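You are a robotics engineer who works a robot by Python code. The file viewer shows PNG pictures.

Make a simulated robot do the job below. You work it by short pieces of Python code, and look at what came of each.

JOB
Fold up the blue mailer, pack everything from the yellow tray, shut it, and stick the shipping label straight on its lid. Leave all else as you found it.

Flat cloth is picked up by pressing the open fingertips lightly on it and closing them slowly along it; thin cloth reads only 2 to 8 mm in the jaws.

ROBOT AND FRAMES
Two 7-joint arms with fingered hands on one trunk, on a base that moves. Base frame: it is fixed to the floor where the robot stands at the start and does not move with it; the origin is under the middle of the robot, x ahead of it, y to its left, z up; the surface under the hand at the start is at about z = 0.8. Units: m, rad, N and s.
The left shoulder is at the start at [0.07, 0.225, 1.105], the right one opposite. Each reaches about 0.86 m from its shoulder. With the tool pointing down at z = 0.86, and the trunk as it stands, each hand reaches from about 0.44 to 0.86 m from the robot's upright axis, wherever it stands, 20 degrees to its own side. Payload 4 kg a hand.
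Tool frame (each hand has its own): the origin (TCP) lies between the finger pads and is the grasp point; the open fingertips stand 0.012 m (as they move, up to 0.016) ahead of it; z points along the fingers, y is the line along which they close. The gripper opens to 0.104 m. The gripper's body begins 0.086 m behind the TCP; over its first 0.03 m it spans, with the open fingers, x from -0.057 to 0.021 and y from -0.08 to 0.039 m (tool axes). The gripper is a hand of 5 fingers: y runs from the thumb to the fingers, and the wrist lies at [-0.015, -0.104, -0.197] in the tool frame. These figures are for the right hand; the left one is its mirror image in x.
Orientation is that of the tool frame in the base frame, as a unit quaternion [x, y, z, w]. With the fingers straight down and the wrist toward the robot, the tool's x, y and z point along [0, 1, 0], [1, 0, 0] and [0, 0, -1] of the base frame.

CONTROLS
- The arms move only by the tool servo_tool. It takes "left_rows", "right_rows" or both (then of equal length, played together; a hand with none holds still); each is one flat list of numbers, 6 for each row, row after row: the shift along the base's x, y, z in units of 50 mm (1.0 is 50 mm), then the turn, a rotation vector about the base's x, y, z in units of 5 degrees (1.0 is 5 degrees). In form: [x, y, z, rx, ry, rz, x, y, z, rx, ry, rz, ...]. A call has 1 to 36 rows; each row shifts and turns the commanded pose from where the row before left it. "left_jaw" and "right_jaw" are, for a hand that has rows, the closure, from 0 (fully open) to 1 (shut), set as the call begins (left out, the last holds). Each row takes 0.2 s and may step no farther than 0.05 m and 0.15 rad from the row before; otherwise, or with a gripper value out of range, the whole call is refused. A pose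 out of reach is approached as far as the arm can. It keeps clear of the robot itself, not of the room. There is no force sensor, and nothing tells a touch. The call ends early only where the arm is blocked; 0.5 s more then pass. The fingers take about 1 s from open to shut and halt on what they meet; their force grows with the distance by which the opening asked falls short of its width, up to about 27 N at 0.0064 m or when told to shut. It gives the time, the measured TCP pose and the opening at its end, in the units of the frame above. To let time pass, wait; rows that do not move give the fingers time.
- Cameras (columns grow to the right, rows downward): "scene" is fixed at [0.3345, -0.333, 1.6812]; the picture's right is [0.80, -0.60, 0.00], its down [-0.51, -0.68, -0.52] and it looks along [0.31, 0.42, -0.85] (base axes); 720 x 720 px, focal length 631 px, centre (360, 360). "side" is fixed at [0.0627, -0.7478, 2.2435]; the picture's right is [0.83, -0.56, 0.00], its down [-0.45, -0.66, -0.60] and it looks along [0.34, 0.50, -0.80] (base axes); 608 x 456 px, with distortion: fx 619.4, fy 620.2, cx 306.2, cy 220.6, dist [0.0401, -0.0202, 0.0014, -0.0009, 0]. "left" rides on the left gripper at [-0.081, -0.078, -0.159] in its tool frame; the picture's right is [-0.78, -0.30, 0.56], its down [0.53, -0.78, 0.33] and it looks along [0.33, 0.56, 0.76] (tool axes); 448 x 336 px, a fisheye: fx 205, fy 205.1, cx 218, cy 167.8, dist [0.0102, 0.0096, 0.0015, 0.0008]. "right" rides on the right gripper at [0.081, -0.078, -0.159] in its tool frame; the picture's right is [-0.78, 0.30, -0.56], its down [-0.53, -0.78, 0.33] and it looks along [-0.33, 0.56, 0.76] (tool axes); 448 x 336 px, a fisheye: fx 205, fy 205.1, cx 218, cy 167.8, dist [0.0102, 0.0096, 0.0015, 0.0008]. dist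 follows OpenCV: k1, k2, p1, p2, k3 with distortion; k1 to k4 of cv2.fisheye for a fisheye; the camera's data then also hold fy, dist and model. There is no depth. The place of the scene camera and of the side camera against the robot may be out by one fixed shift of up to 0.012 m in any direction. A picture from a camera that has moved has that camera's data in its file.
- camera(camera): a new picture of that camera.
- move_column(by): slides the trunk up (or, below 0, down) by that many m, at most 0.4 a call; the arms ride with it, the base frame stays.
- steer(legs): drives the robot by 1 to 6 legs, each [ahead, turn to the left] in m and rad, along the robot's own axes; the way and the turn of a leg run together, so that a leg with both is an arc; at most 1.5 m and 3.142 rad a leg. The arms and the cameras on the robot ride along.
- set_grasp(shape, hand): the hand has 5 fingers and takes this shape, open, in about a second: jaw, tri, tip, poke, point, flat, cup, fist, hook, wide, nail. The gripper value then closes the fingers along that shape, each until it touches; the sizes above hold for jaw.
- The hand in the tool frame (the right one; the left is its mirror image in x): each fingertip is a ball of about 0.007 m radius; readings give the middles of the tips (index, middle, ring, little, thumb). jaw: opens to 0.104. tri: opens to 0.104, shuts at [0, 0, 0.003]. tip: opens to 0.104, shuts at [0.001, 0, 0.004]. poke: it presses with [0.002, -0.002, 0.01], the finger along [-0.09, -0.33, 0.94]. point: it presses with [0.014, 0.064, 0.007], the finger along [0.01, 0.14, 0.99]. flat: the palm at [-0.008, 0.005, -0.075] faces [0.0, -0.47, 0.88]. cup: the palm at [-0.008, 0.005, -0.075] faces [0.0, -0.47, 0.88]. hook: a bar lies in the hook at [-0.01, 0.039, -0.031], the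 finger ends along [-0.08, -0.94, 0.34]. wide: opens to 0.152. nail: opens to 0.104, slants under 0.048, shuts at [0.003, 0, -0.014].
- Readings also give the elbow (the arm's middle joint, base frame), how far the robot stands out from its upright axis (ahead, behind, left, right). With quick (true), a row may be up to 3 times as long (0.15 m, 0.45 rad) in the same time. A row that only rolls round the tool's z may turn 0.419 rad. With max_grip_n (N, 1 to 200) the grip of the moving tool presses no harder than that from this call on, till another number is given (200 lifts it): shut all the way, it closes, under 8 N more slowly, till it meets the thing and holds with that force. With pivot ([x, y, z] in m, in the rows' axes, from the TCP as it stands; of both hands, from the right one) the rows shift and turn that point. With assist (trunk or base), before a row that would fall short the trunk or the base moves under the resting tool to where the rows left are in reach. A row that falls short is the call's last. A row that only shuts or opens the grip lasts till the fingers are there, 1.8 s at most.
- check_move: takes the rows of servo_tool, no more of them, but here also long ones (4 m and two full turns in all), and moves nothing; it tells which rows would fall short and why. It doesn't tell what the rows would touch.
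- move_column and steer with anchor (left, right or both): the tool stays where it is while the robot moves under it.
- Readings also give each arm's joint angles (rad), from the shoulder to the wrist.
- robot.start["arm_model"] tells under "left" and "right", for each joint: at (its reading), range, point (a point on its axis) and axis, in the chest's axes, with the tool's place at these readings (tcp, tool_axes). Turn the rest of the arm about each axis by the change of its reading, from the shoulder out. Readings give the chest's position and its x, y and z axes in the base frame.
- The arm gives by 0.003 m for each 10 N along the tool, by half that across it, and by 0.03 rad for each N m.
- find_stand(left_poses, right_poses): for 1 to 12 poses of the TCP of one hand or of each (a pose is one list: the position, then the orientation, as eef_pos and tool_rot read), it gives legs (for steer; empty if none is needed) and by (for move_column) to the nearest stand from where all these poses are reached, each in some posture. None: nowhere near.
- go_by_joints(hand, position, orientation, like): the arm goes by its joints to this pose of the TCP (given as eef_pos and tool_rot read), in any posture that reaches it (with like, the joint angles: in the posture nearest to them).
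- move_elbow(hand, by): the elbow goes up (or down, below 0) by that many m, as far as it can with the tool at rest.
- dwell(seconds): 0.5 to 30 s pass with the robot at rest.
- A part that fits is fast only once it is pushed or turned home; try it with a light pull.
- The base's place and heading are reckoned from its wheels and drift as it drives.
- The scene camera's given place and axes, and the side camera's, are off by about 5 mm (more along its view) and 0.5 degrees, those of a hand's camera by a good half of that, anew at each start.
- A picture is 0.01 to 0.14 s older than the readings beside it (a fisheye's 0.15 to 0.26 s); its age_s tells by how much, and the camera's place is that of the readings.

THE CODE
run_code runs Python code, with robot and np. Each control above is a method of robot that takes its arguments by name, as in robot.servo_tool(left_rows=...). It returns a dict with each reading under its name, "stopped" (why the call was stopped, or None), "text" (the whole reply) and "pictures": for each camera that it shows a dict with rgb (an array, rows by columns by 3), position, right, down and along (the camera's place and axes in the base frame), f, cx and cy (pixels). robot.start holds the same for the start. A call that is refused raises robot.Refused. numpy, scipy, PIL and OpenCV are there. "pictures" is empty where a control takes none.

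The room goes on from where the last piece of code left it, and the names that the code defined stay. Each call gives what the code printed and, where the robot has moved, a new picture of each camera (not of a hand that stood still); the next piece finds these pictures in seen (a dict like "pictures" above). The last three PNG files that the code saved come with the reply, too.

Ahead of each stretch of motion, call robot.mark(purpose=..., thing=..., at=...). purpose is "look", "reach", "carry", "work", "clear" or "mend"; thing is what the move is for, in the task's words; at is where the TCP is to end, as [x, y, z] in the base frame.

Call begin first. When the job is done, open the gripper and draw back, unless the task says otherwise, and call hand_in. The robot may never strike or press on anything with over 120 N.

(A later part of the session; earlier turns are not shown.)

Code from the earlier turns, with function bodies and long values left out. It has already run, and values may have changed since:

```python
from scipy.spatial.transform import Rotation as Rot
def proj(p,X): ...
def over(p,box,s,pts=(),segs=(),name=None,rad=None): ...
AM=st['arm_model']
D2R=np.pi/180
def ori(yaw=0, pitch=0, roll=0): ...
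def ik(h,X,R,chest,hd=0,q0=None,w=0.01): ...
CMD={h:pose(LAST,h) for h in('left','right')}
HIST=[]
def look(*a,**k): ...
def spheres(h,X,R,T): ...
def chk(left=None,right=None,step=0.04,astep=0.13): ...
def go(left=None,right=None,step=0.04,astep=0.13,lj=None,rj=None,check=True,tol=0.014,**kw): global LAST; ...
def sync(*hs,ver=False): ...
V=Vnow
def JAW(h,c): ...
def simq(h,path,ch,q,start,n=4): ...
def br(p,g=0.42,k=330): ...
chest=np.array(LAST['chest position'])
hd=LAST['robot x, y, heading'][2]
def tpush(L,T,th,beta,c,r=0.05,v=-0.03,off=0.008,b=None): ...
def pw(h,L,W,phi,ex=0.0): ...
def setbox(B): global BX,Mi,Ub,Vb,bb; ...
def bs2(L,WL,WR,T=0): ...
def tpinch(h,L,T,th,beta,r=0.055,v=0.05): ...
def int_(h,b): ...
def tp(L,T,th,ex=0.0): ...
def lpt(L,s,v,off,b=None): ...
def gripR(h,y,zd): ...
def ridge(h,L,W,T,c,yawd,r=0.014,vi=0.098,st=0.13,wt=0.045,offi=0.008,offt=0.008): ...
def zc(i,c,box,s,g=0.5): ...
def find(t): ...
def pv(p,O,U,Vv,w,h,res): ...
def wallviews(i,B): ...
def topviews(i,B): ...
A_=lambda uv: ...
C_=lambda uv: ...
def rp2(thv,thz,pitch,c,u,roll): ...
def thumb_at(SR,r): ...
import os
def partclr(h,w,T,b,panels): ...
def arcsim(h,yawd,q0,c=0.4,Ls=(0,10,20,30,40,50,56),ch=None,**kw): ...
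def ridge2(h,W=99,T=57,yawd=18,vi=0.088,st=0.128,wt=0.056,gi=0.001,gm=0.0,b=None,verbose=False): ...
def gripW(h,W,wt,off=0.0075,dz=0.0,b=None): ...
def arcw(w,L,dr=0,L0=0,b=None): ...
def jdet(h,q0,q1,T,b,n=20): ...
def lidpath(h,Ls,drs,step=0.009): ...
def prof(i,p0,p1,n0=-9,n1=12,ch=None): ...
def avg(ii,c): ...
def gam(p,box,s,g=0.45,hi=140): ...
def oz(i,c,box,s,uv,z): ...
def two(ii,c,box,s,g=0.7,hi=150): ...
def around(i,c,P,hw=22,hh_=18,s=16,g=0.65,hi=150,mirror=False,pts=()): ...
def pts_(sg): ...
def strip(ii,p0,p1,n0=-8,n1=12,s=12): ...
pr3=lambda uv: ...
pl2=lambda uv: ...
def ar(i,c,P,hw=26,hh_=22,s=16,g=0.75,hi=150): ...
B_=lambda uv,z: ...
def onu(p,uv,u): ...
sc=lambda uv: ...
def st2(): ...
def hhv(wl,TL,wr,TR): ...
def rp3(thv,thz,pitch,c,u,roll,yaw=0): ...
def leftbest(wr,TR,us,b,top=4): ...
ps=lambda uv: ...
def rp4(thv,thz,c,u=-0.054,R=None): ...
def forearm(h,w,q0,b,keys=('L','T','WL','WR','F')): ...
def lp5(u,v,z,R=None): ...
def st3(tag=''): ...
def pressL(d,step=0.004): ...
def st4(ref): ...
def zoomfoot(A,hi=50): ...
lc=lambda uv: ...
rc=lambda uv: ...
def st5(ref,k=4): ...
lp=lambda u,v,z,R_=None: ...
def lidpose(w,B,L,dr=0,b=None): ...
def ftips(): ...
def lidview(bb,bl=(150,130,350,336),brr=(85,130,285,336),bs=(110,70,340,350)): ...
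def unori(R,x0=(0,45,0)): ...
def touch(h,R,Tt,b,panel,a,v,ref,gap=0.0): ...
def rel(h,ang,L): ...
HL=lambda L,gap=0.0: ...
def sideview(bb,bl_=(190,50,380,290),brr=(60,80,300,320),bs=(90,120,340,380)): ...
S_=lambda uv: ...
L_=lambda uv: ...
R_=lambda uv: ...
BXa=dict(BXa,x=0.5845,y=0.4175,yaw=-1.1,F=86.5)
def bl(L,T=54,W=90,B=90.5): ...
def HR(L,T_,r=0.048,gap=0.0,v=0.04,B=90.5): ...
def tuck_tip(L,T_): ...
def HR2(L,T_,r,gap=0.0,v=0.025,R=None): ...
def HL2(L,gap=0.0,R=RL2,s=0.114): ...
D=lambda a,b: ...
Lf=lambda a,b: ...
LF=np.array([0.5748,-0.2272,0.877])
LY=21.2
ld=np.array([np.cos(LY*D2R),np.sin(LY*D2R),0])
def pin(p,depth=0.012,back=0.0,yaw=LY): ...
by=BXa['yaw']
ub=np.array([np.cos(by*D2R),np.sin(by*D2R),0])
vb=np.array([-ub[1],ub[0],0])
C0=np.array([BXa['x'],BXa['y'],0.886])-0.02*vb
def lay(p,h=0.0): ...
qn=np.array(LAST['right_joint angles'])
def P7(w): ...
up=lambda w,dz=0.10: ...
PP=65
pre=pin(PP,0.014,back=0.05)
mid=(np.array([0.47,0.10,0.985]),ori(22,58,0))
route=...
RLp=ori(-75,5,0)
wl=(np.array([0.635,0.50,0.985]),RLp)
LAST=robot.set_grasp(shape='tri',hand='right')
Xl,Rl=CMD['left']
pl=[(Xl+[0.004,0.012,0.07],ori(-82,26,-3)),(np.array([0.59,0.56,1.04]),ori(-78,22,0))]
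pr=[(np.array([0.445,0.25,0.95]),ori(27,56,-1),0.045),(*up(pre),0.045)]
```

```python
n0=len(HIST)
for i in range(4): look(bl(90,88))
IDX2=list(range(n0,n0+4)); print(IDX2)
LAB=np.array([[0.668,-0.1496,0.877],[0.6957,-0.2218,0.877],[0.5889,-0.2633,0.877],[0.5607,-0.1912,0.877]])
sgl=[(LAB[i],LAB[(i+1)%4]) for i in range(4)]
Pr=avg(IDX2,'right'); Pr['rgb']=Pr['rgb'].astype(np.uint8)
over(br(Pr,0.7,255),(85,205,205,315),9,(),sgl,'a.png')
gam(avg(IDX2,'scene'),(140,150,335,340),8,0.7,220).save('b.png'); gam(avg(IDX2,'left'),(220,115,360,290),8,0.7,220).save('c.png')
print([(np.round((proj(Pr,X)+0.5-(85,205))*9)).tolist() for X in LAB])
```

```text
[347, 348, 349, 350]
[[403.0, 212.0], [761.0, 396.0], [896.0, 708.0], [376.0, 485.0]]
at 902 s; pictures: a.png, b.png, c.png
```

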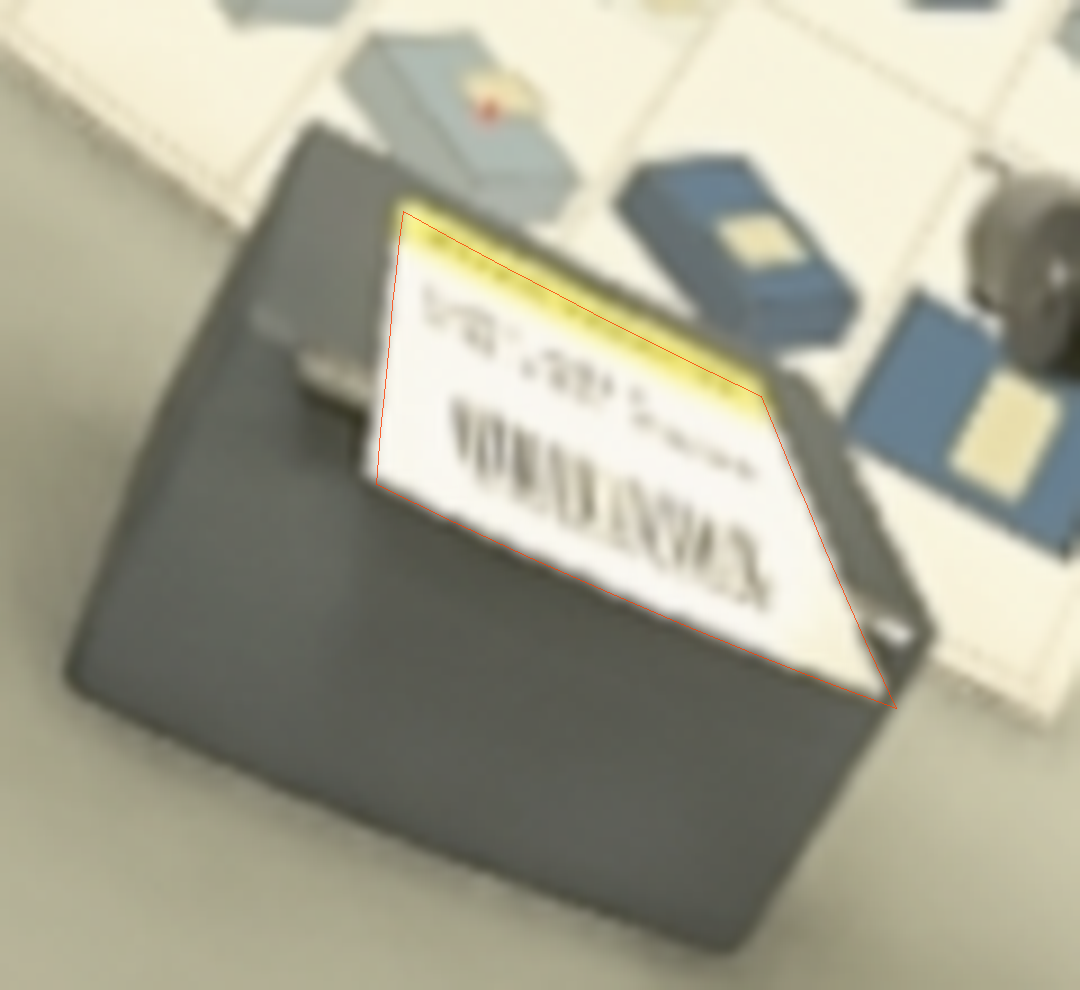

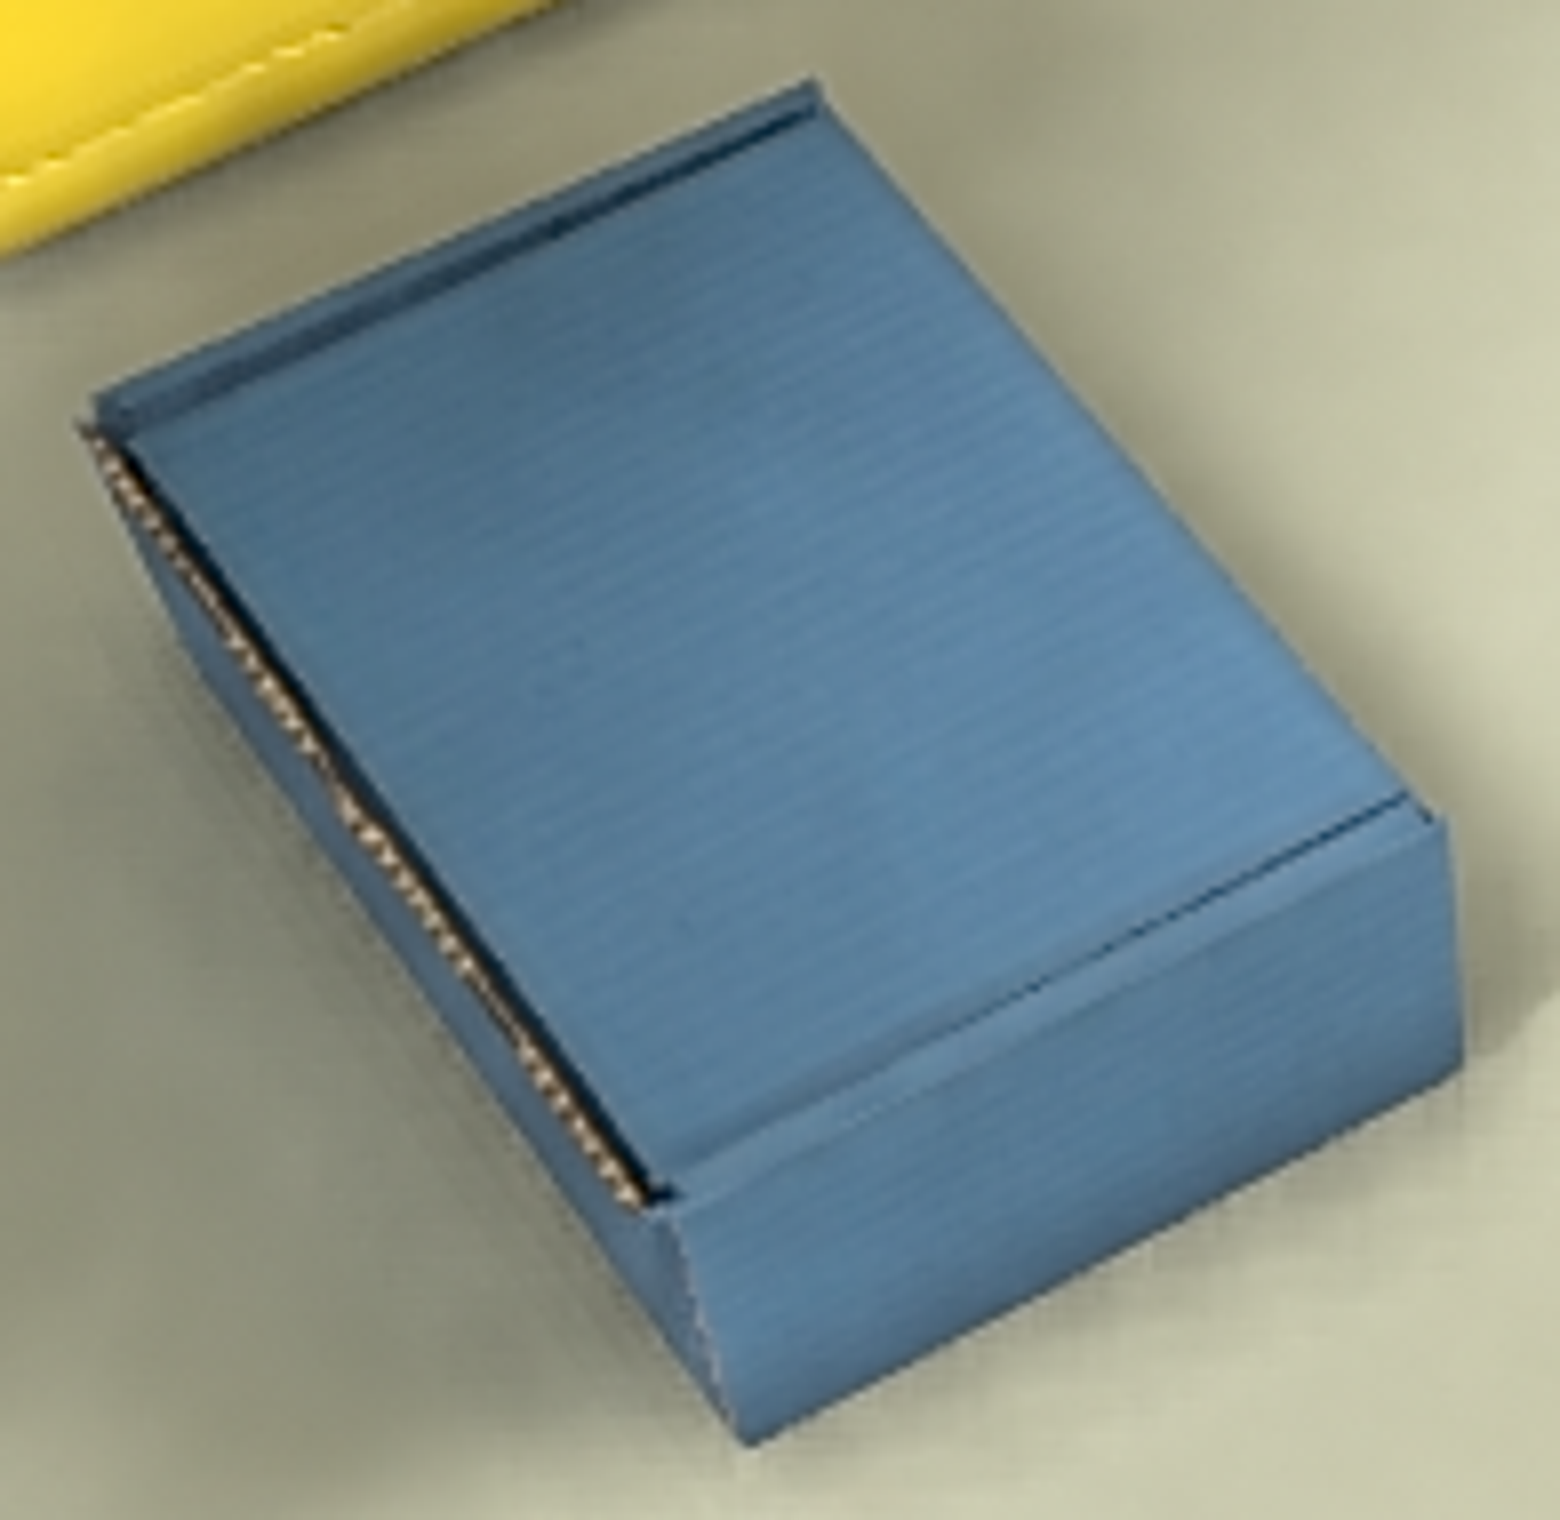

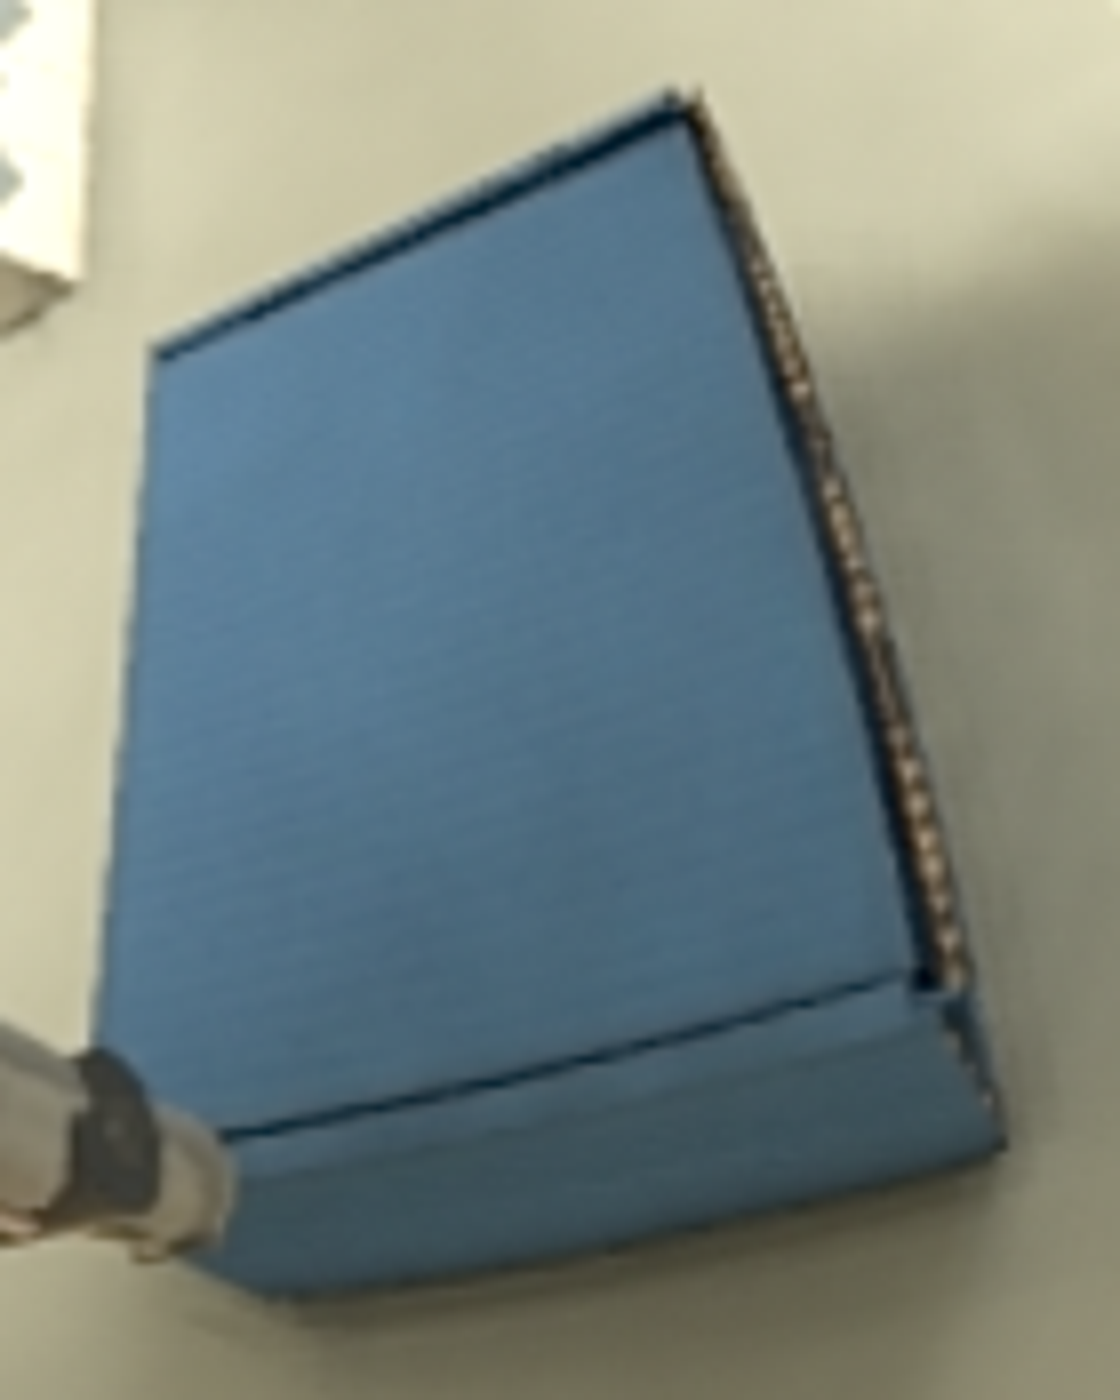

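```python
LAST=robot.move_column(by=-0.10); sync(); print(LAST['text'])
chest=np.array(LAST['chest position'])
look(); look()
F=ftips(); over(br(V['right'],0.7,255),(100,110,280,290),6,F['right'],sgl,'a.png',rad=.007); over(V['scene'],(400,420,590,640),5,F['right'],sgl,'b.png',rad=.007); os.remove('c.png')
print(F['right'],CMD['right'][0],pre[0])
```

```text
time_s: 903.4
left_eef_pos: [0.5886, 0.5572, 0.9415]
left_tool_rot: [0.975, 0.105, 0.021, 0.192]
left_finger_gap: 0.0933
left_shape: jaw
left_fingertips: [[-0.0057, 0.0548, 0.0034], [0.0118, 0.054, 0.004], [0.0271, 0.054, 0.0015], [0.0422, 0.0528, -0.0167], [-0.0004, -0.0544, 0.0033]]
left_joint angles: [1.637, 1.37, -2.066, 2.039, -0.586, 0.56, 1.688]
left_elbow: [0.3449, 0.907, 1.2042]
right_eef_pos: [0.5363, -0.2423, 0.8777]
right_tool_rot: [0.473, 0.696, 0.446, 0.304]
right_finger_gap: 0.041
right_shape: tri
right_fingertips: [[0.0099, 0.0283, 0.0042], [-0.0085, 0.0279, 0.0044], [-0.0245, -0.0076, -0.0546], [-0.0356, -0.0079, -0.0619], [-0.0002, -0.0295, 0.0029]]
right_joint angles: [0.147, 1.309, -1.22, 0.841, 1.012, 1.592, 0.613]
right_elbow: [0.2303, -0.1716, 1.1084]
trunk travel left (down, up): [-0.705, 0.235]
robot x, y, heading: [0.1647, 0.3749, -0.045]
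stands out: [0.475, 0.27, 0.616, 0.761]
chest position: [0.1655, 0.3716, 1.2092]
chest axes: [[0.9989, -0.0476, 0.0002], [0.0476, 0.9989, 0.0], [-0.0002, 0.0, 1.0]]
[[ 0.548 -0.228  0.901]
 [ 0.554 -0.244  0.901]
 [ 0.497 -0.284  0.894]
 [ 0.494 -0.297  0.896]
 [ 0.528 -0.245  0.85 ]] [ 0.5368 -0.2421  0.8775] [ 0.5379 -0.2404  0.8785]
at 903 s; pictures: scene, right, left, side, a.png, b.png
```

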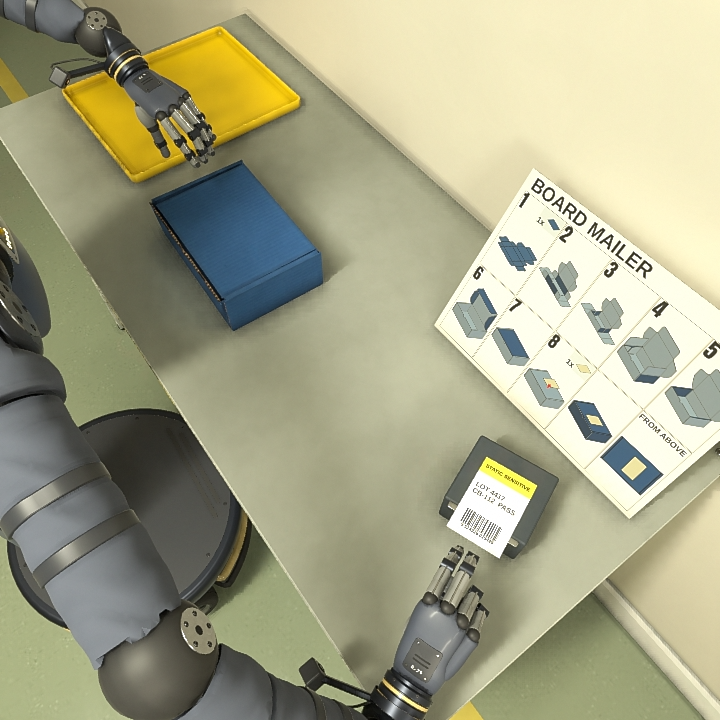

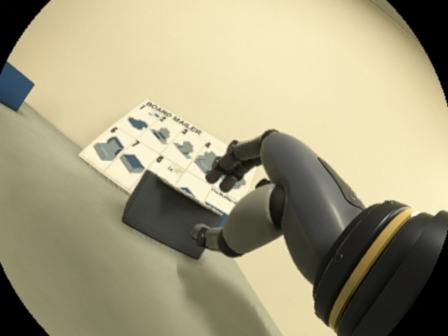

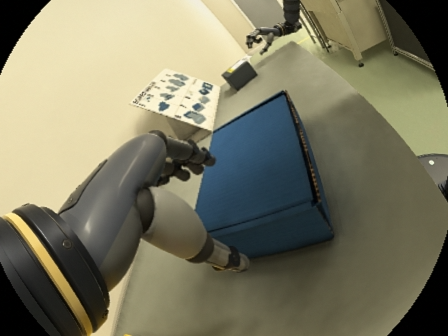

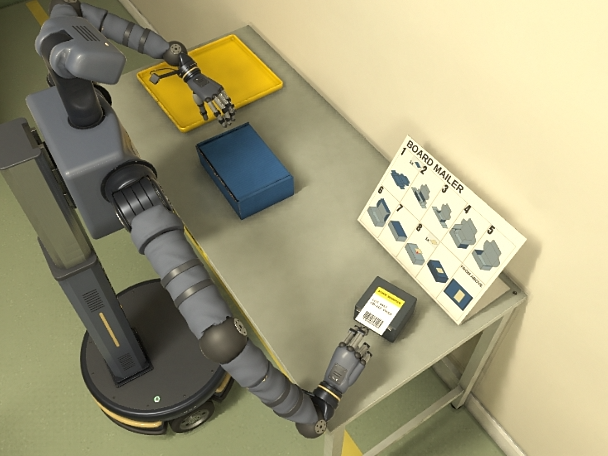

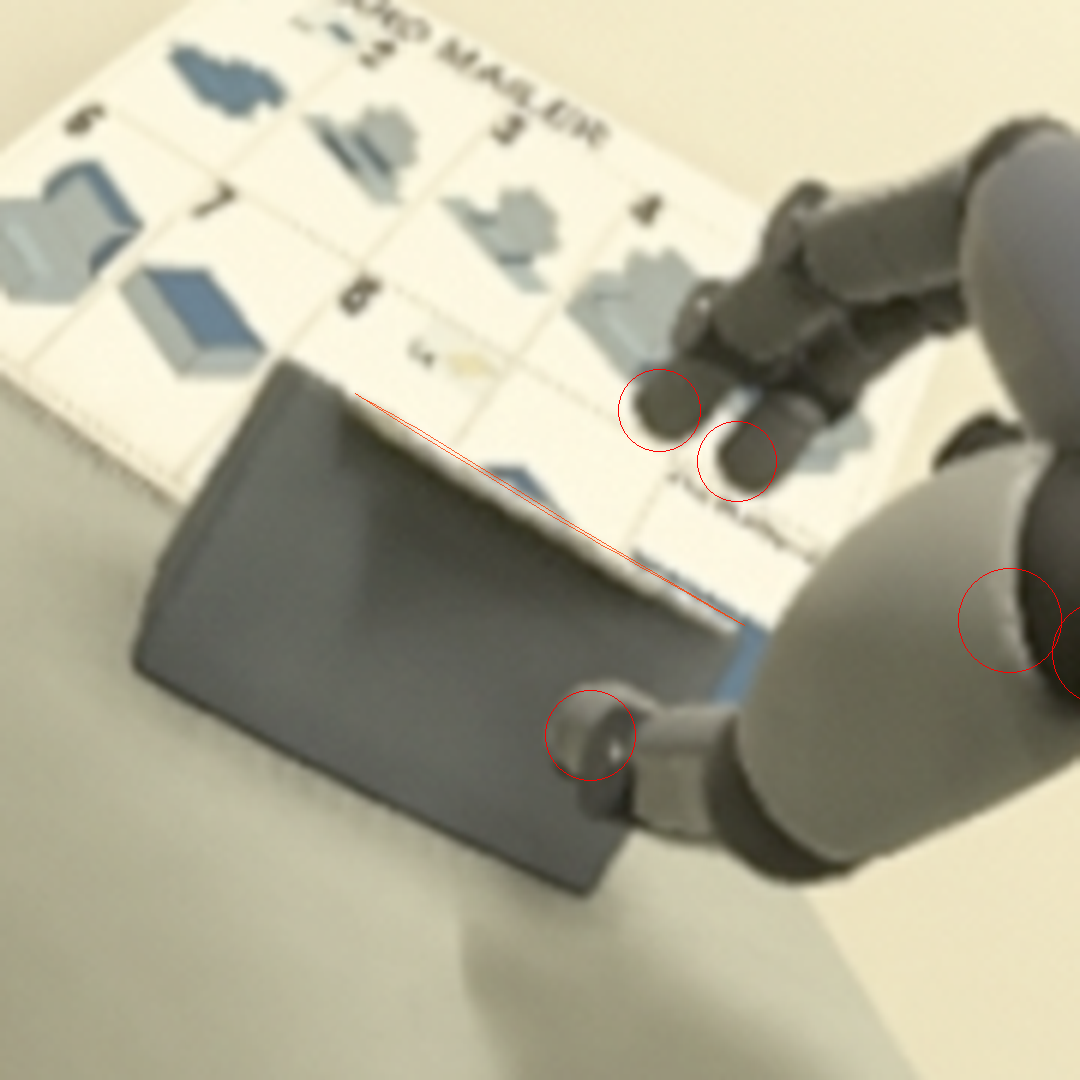

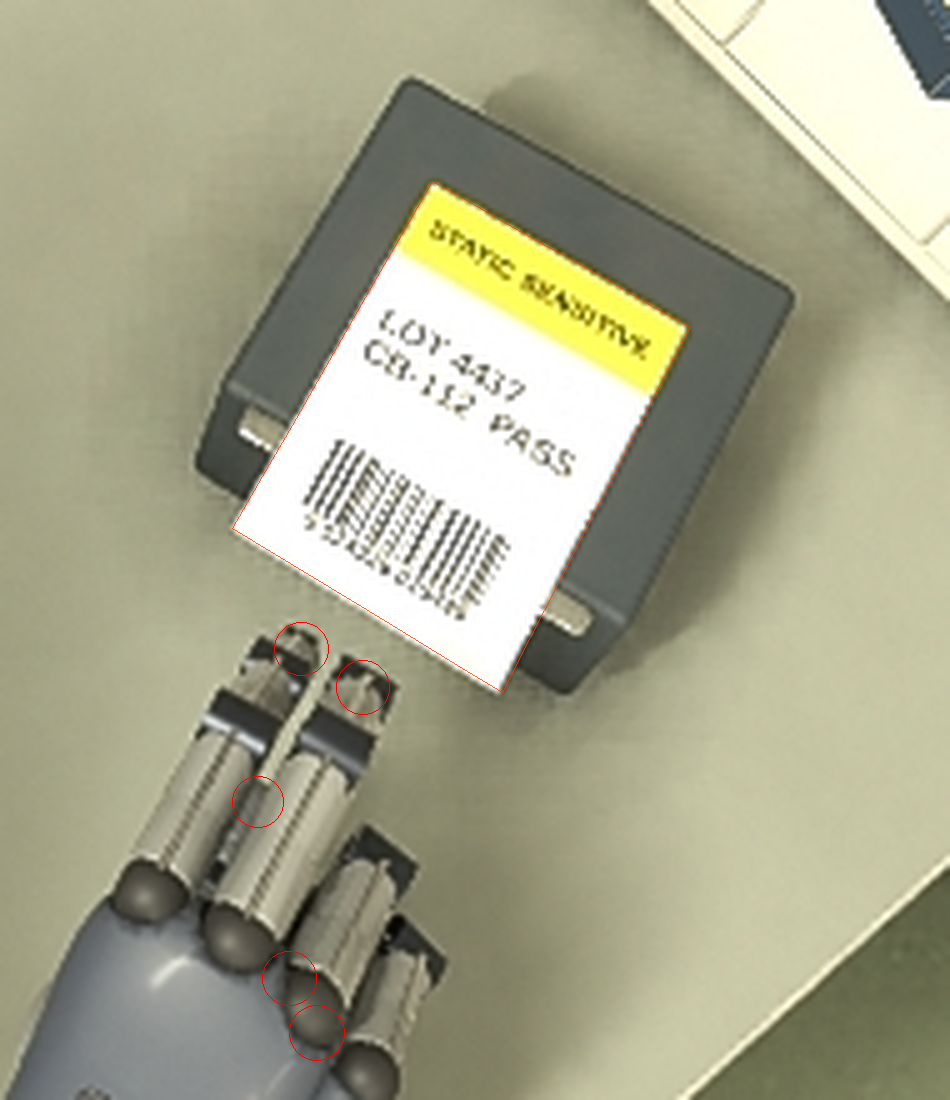

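```python
w=pin(PP,0.015); w=(w[0]+[0,0,0.001]+np.array([np.sin(LY*D2R),-np.cos(LY*D2R),0])*0.001,w[1]); WP=w
go(right=[(*w,0.015)],rj=0.78)
r=robot.servo_tool(right_rows=[0]*6,right_jaw=1.0,max_grip_n=12); LAST=r
print(r['right_finger_gap'],r['right_fingertips'],r['right_eef_pos'])
look(); look()
F=ftips(); over(br(V['right'],0.7,255),(100,110,280,290),6,F['right'],sgl,'a.png',rad=.007); over(V['scene'],(400,420,590,640),5,F['right'],sgl,'b.png',rad=.007); gam(V['left'],(205,15,305,105),10,0.8,255).save('c.png')
```

```text
4 rows: every row is in reach
right t 904.7 pos [ 0.5872 -0.2224  0.8811] err mm [1.4 0.5 1.6] deg [-0.1 -0.3  0.4] gap 0.0204 q [0.253, 1.279, -1.189, 0.885, 0.937, 1.452, 0.609] el [0.2431, -0.1671, 1.1024]
0.0 [[0.0092, 0.0058, 0.0043], [-0.0094, 0.0058, 0.0032], [-0.0242, -0.0072, -0.0601], [-0.0353, -0.0064, -0.0659], [0.0003, -0.0058, 0.0013]] [0.5874, -0.2225, 0.8811]
at 906 s; pictures: scene, right, side, a.png, b.png, c.png
```

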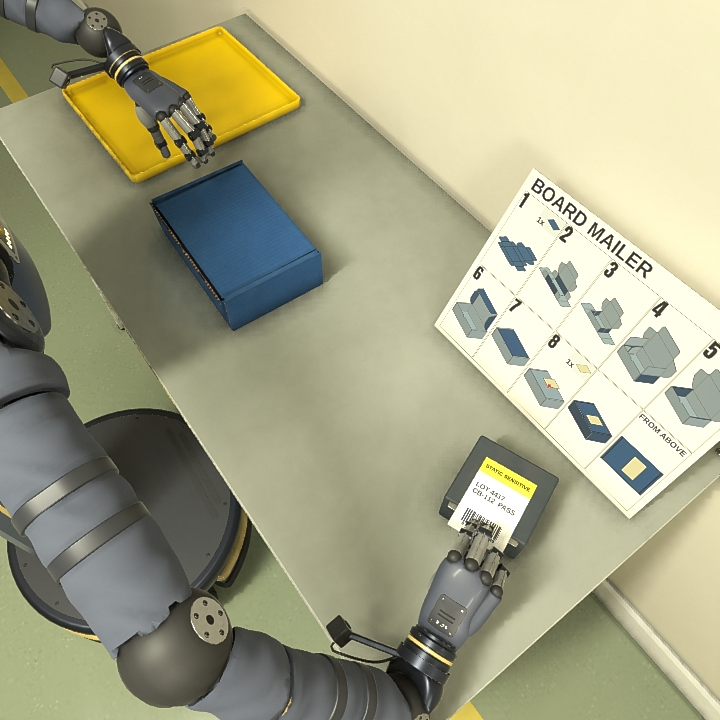

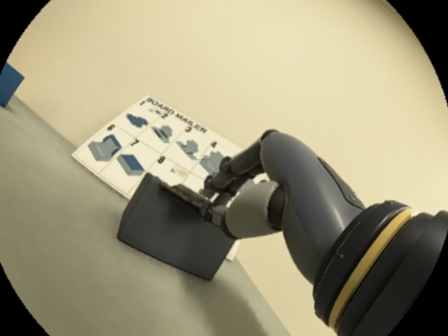

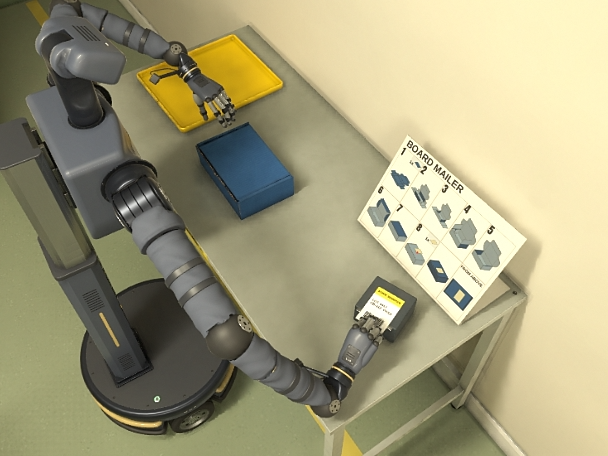

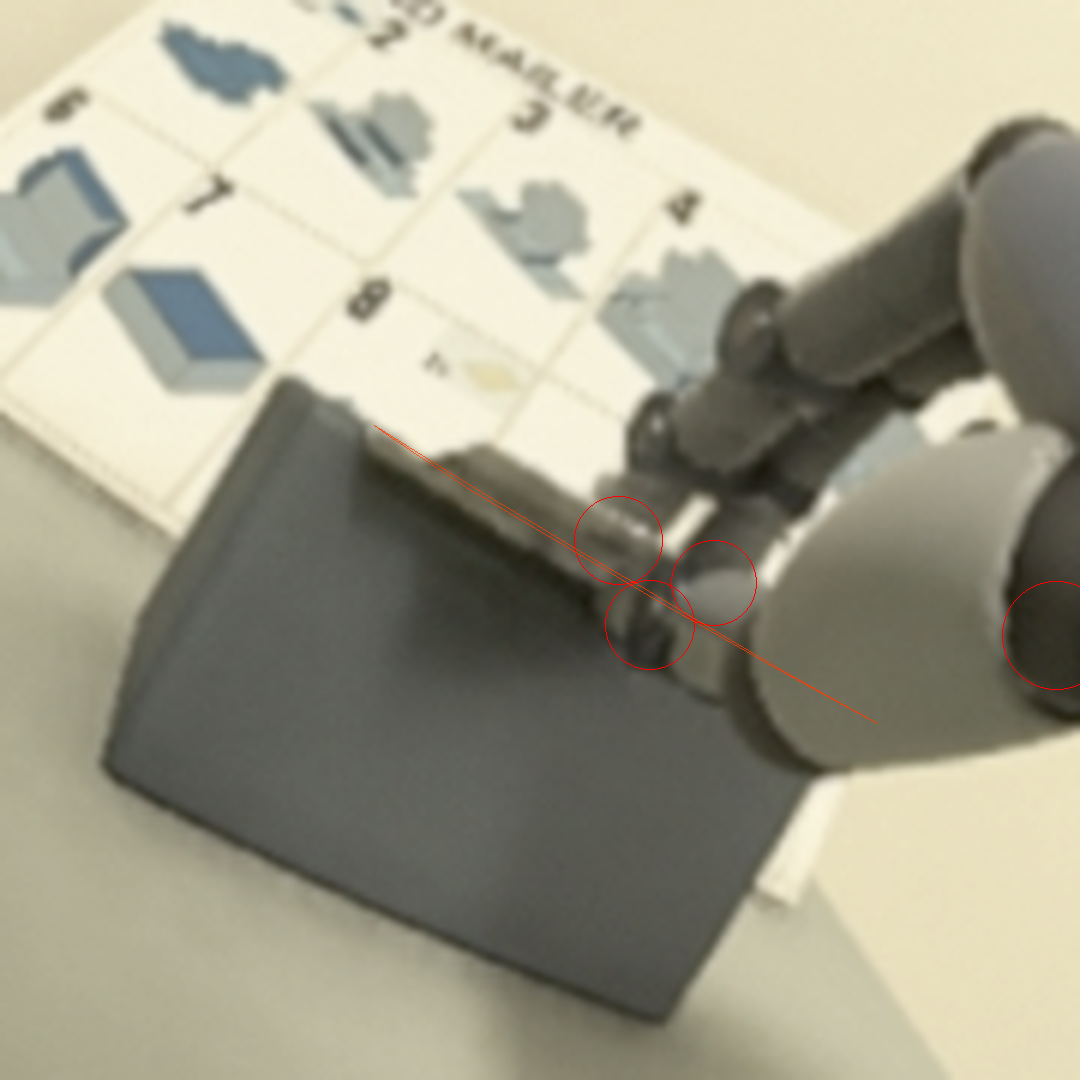

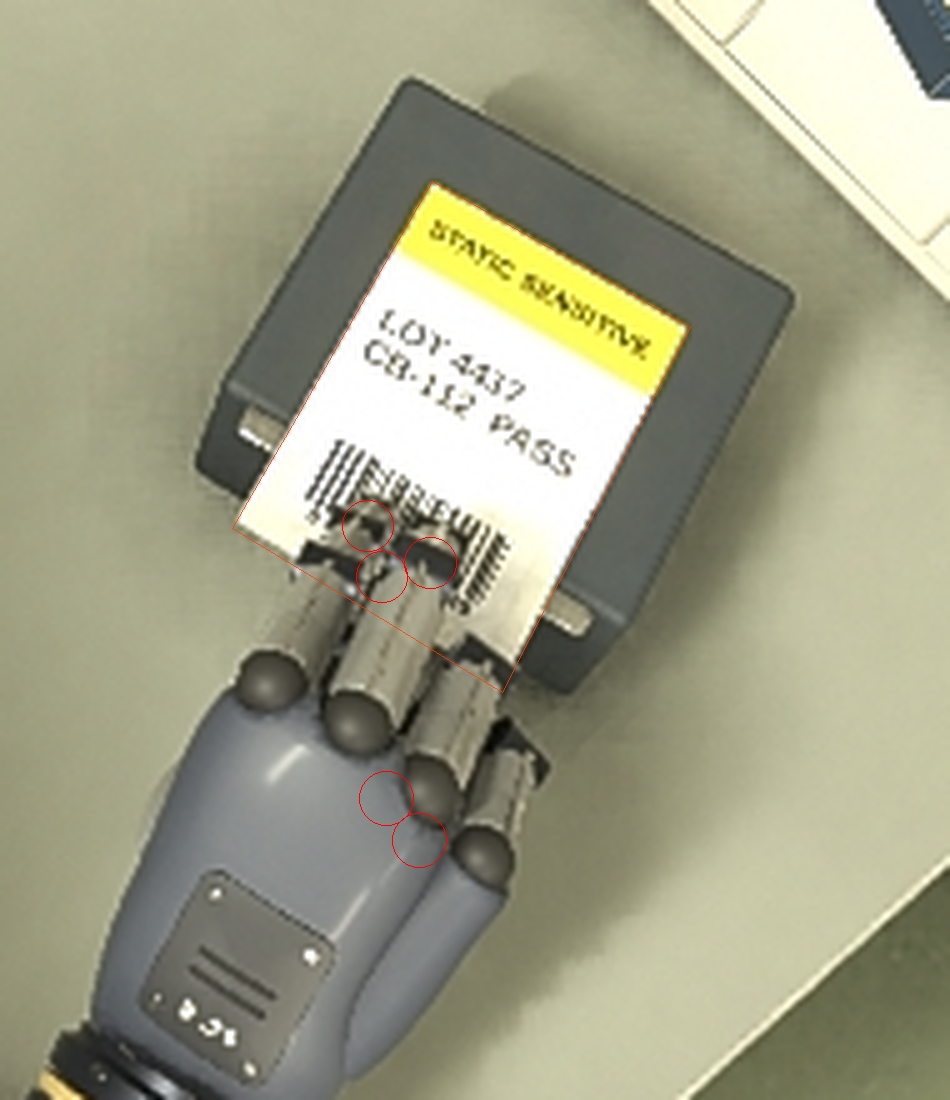

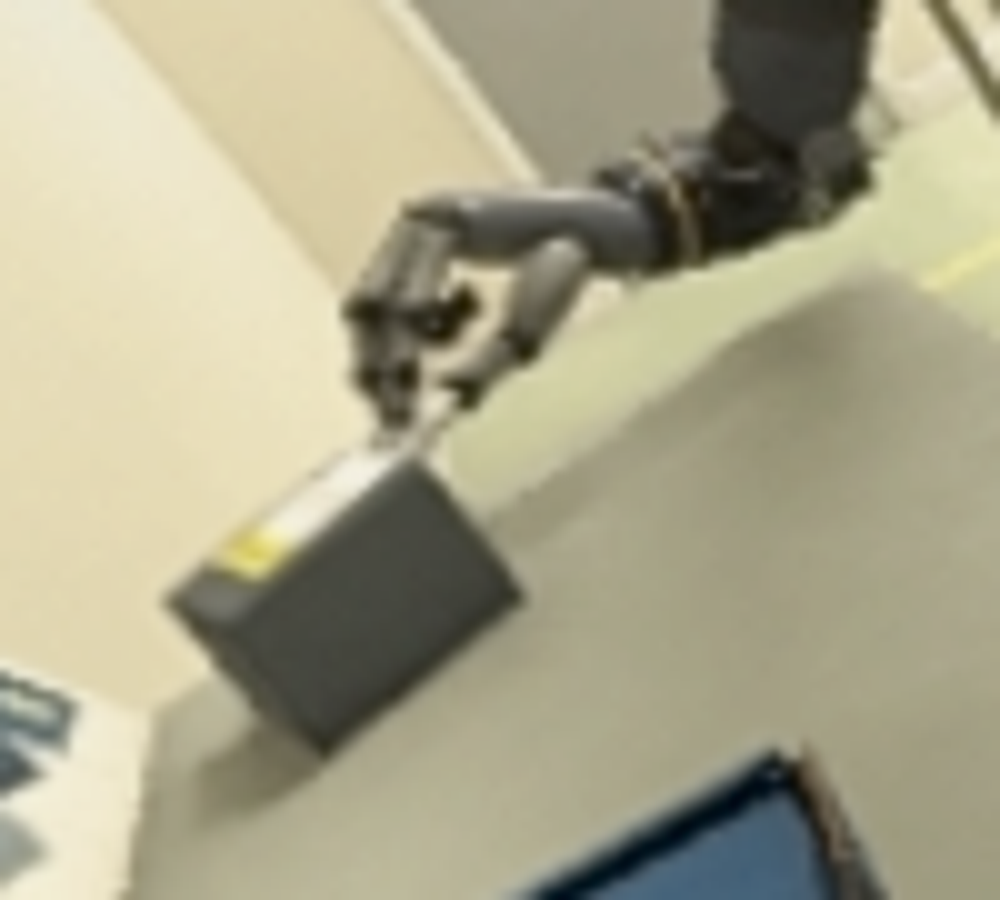

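```python
w1=(WP[0]+ld*0.007+[0,0,0.025],WP[1],0.005)
robot.mark(purpose='work',thing='shipping label (peel it off the dispenser)',at=[float(x) for x in WP[0]+ld*0.015+[0,0,0.06]])
go(right=[w1])
def labv():
    look(); look()
    F=ftips(); over(br(V['right'],0.7,255),(80,110,280,310),5,F['right'][[0,1,4]],sgl,'a.png',rad=.007); over(V['scene'],(400,400,590,620),5,F['right'][[0,1,4]],sgl,'b.png',rad=.007); gam(V['left'],(205,10,305,100),10,0.8,255).save('c.png'); print(LAST['right_fingertips'])
labv()
```

```text
6 rows: every row is in reach
right t 907.8 pos [ 0.5918 -0.2209  0.9049] err mm [-0.6 -0.5  0.4] deg [-0.1 -0.3  0.4] gap 0.0 q [0.25, 1.353, -1.173, 0.993, 0.955, 1.407, 0.592] el [0.2398, -0.1769, 1.1233]
[[0.0094, 0.0043, 0.0044], [-0.0091, 0.0049, 0.002], [-0.0251, -0.0041, -0.066], [-0.0364, -0.0065, -0.0709], [-0.0001, -0.0059, 0.0031]]
at 908 s; pictures: scene, right, side, a.png, b.png, c.png
```

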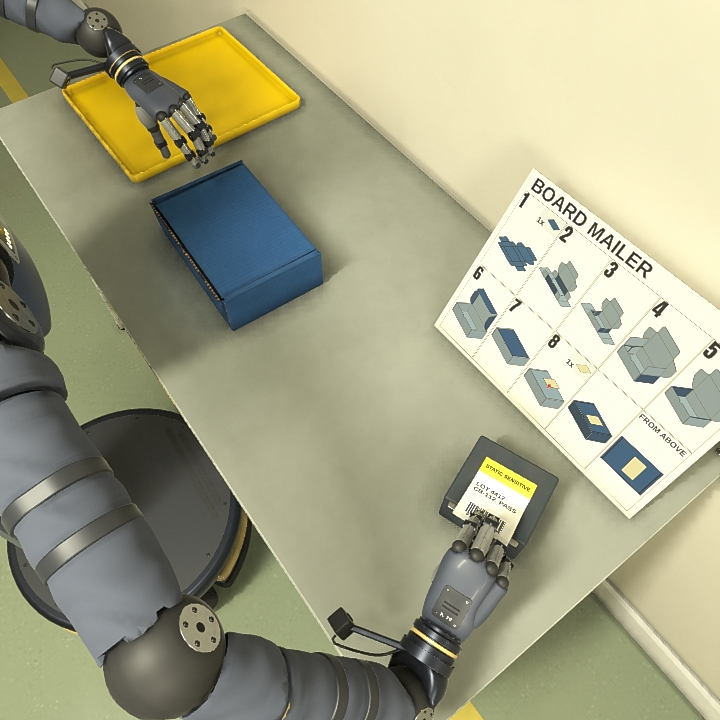

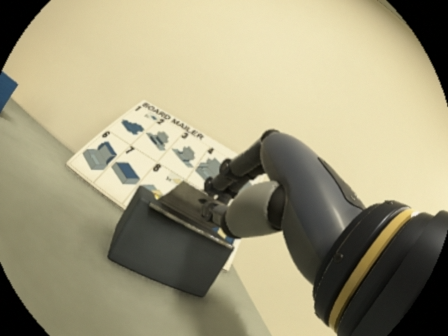

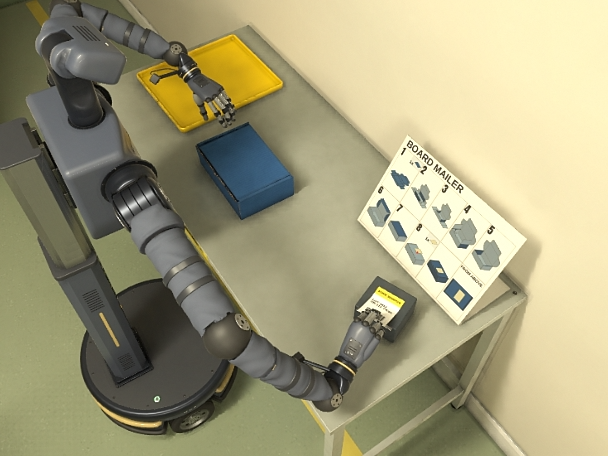

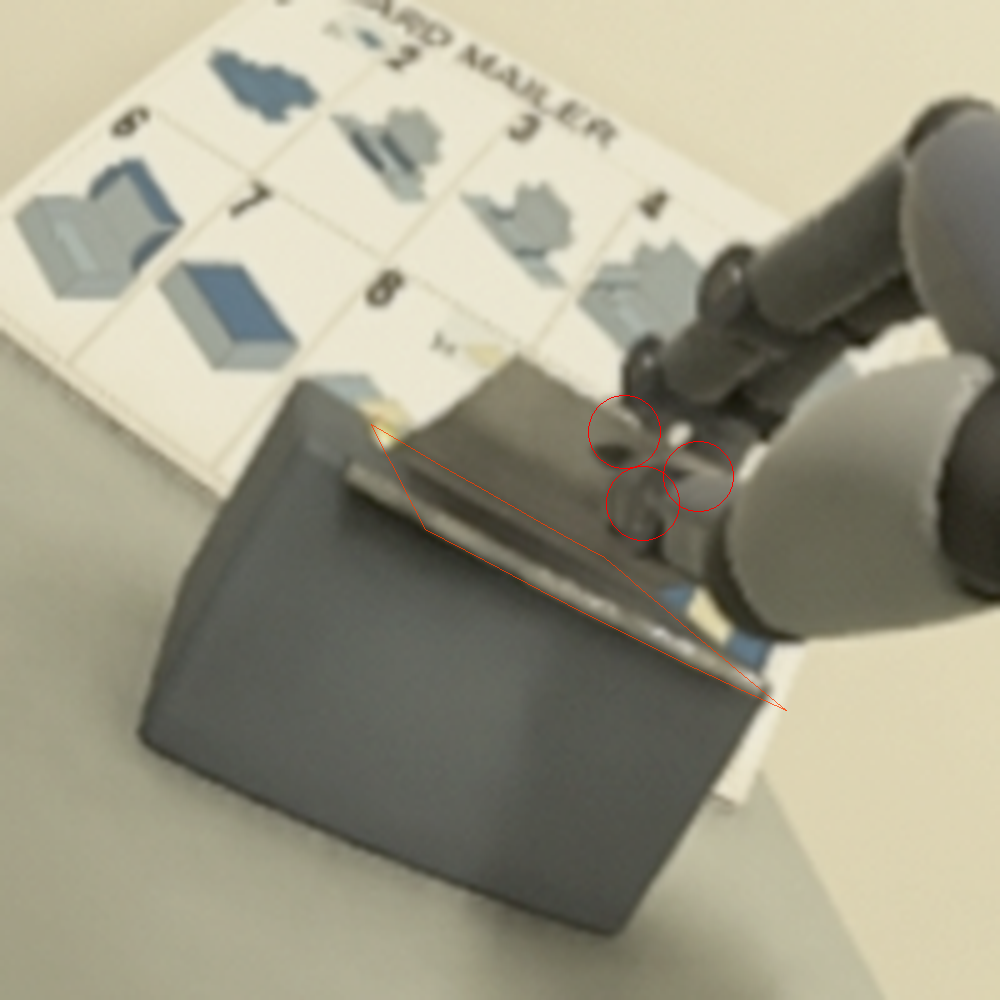

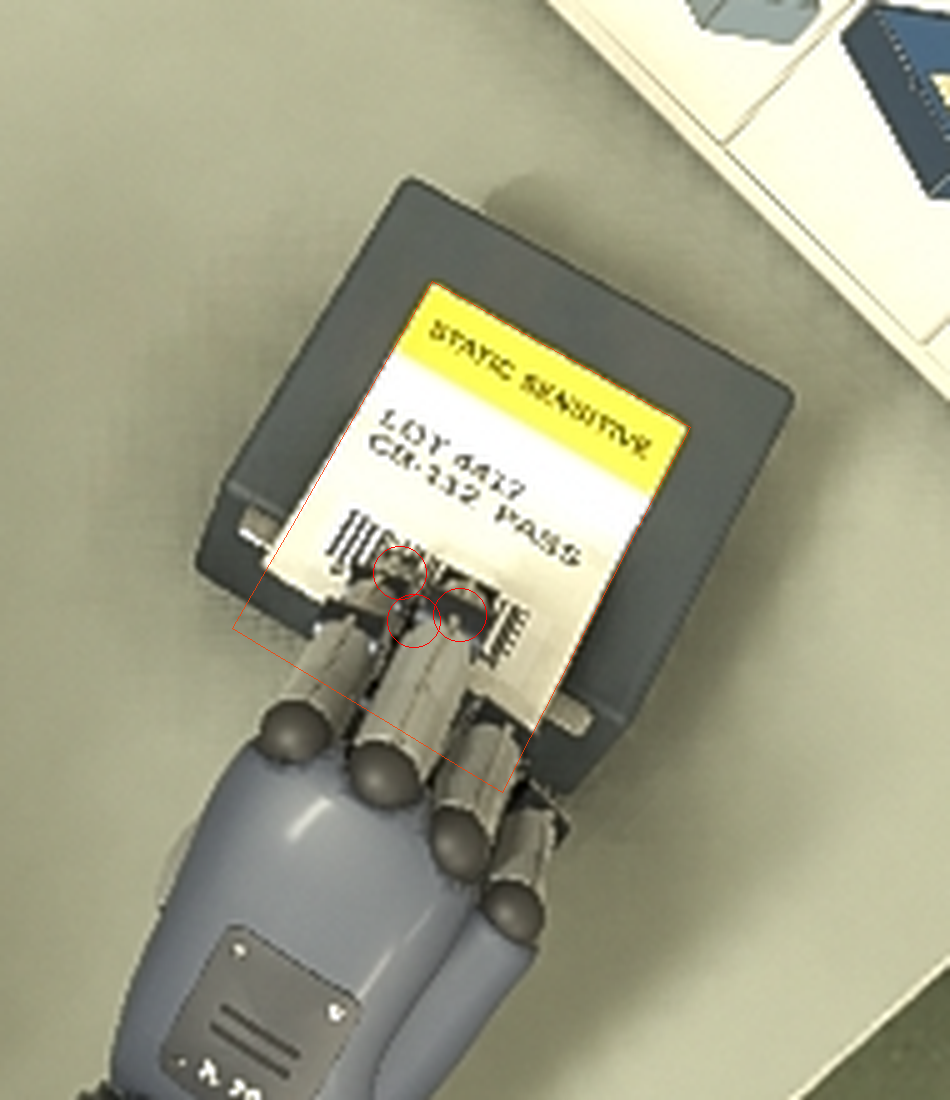

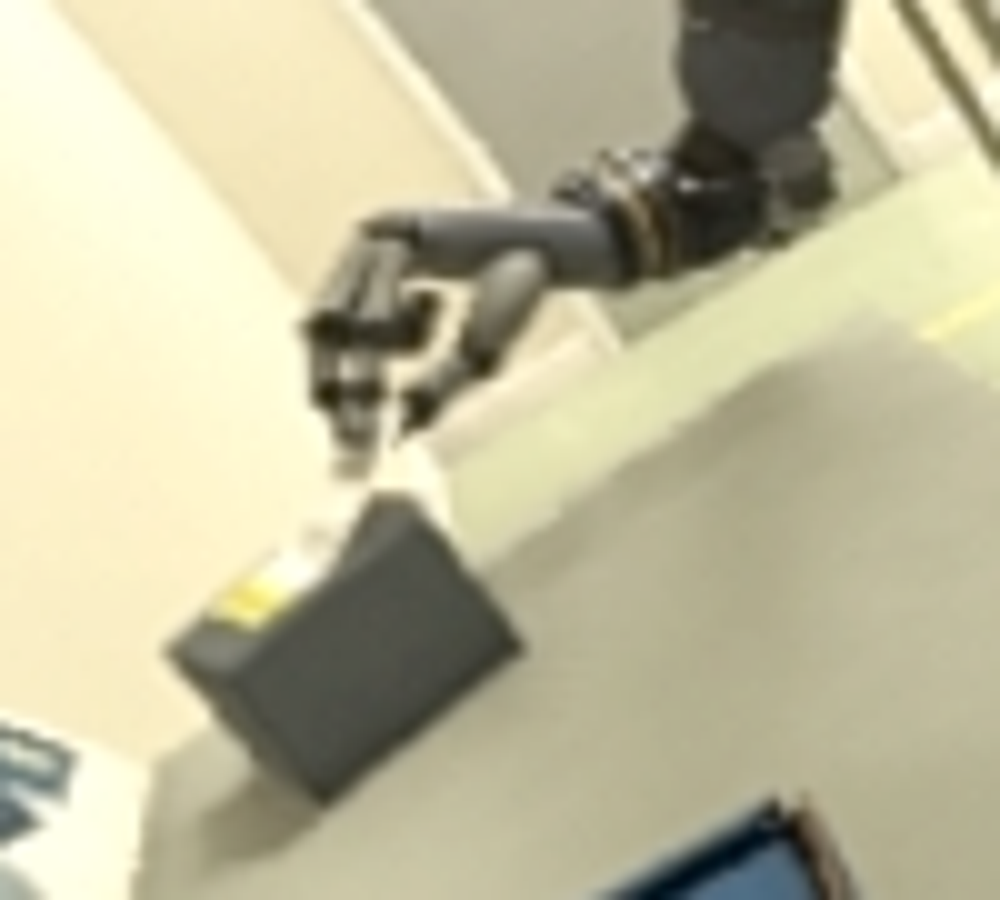

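```python
go(right=[(WP[0]+ld*0.021+[0,0,0.062],WP[1],0.006),(WP[0]+ld*0.026+[0,0,0.09],WP[1],0.008)])
labv()
```

```text
11 rows: every row is in reach
right t 910.4 pos [ 0.6083 -0.2125  0.9713] err mm [-1.8  1.   1.8] deg [-0.1 -0.3  0.4] gap 0.0 q [0.271, 1.524, -1.131, 1.216, 0.993, 1.295, 0.585] el [0.2239, -0.1875, 1.1782]
[[0.0094, 0.0043, 0.0044], [-0.0091, 0.0049, 0.002], [-0.0251, -0.0041, -0.066], [-0.0364, -0.0065, -0.0709], [-0.0001, -0.0059, 0.0031]]
at 910 s; pictures: scene, right, side, a.png, b.png, c.png
```

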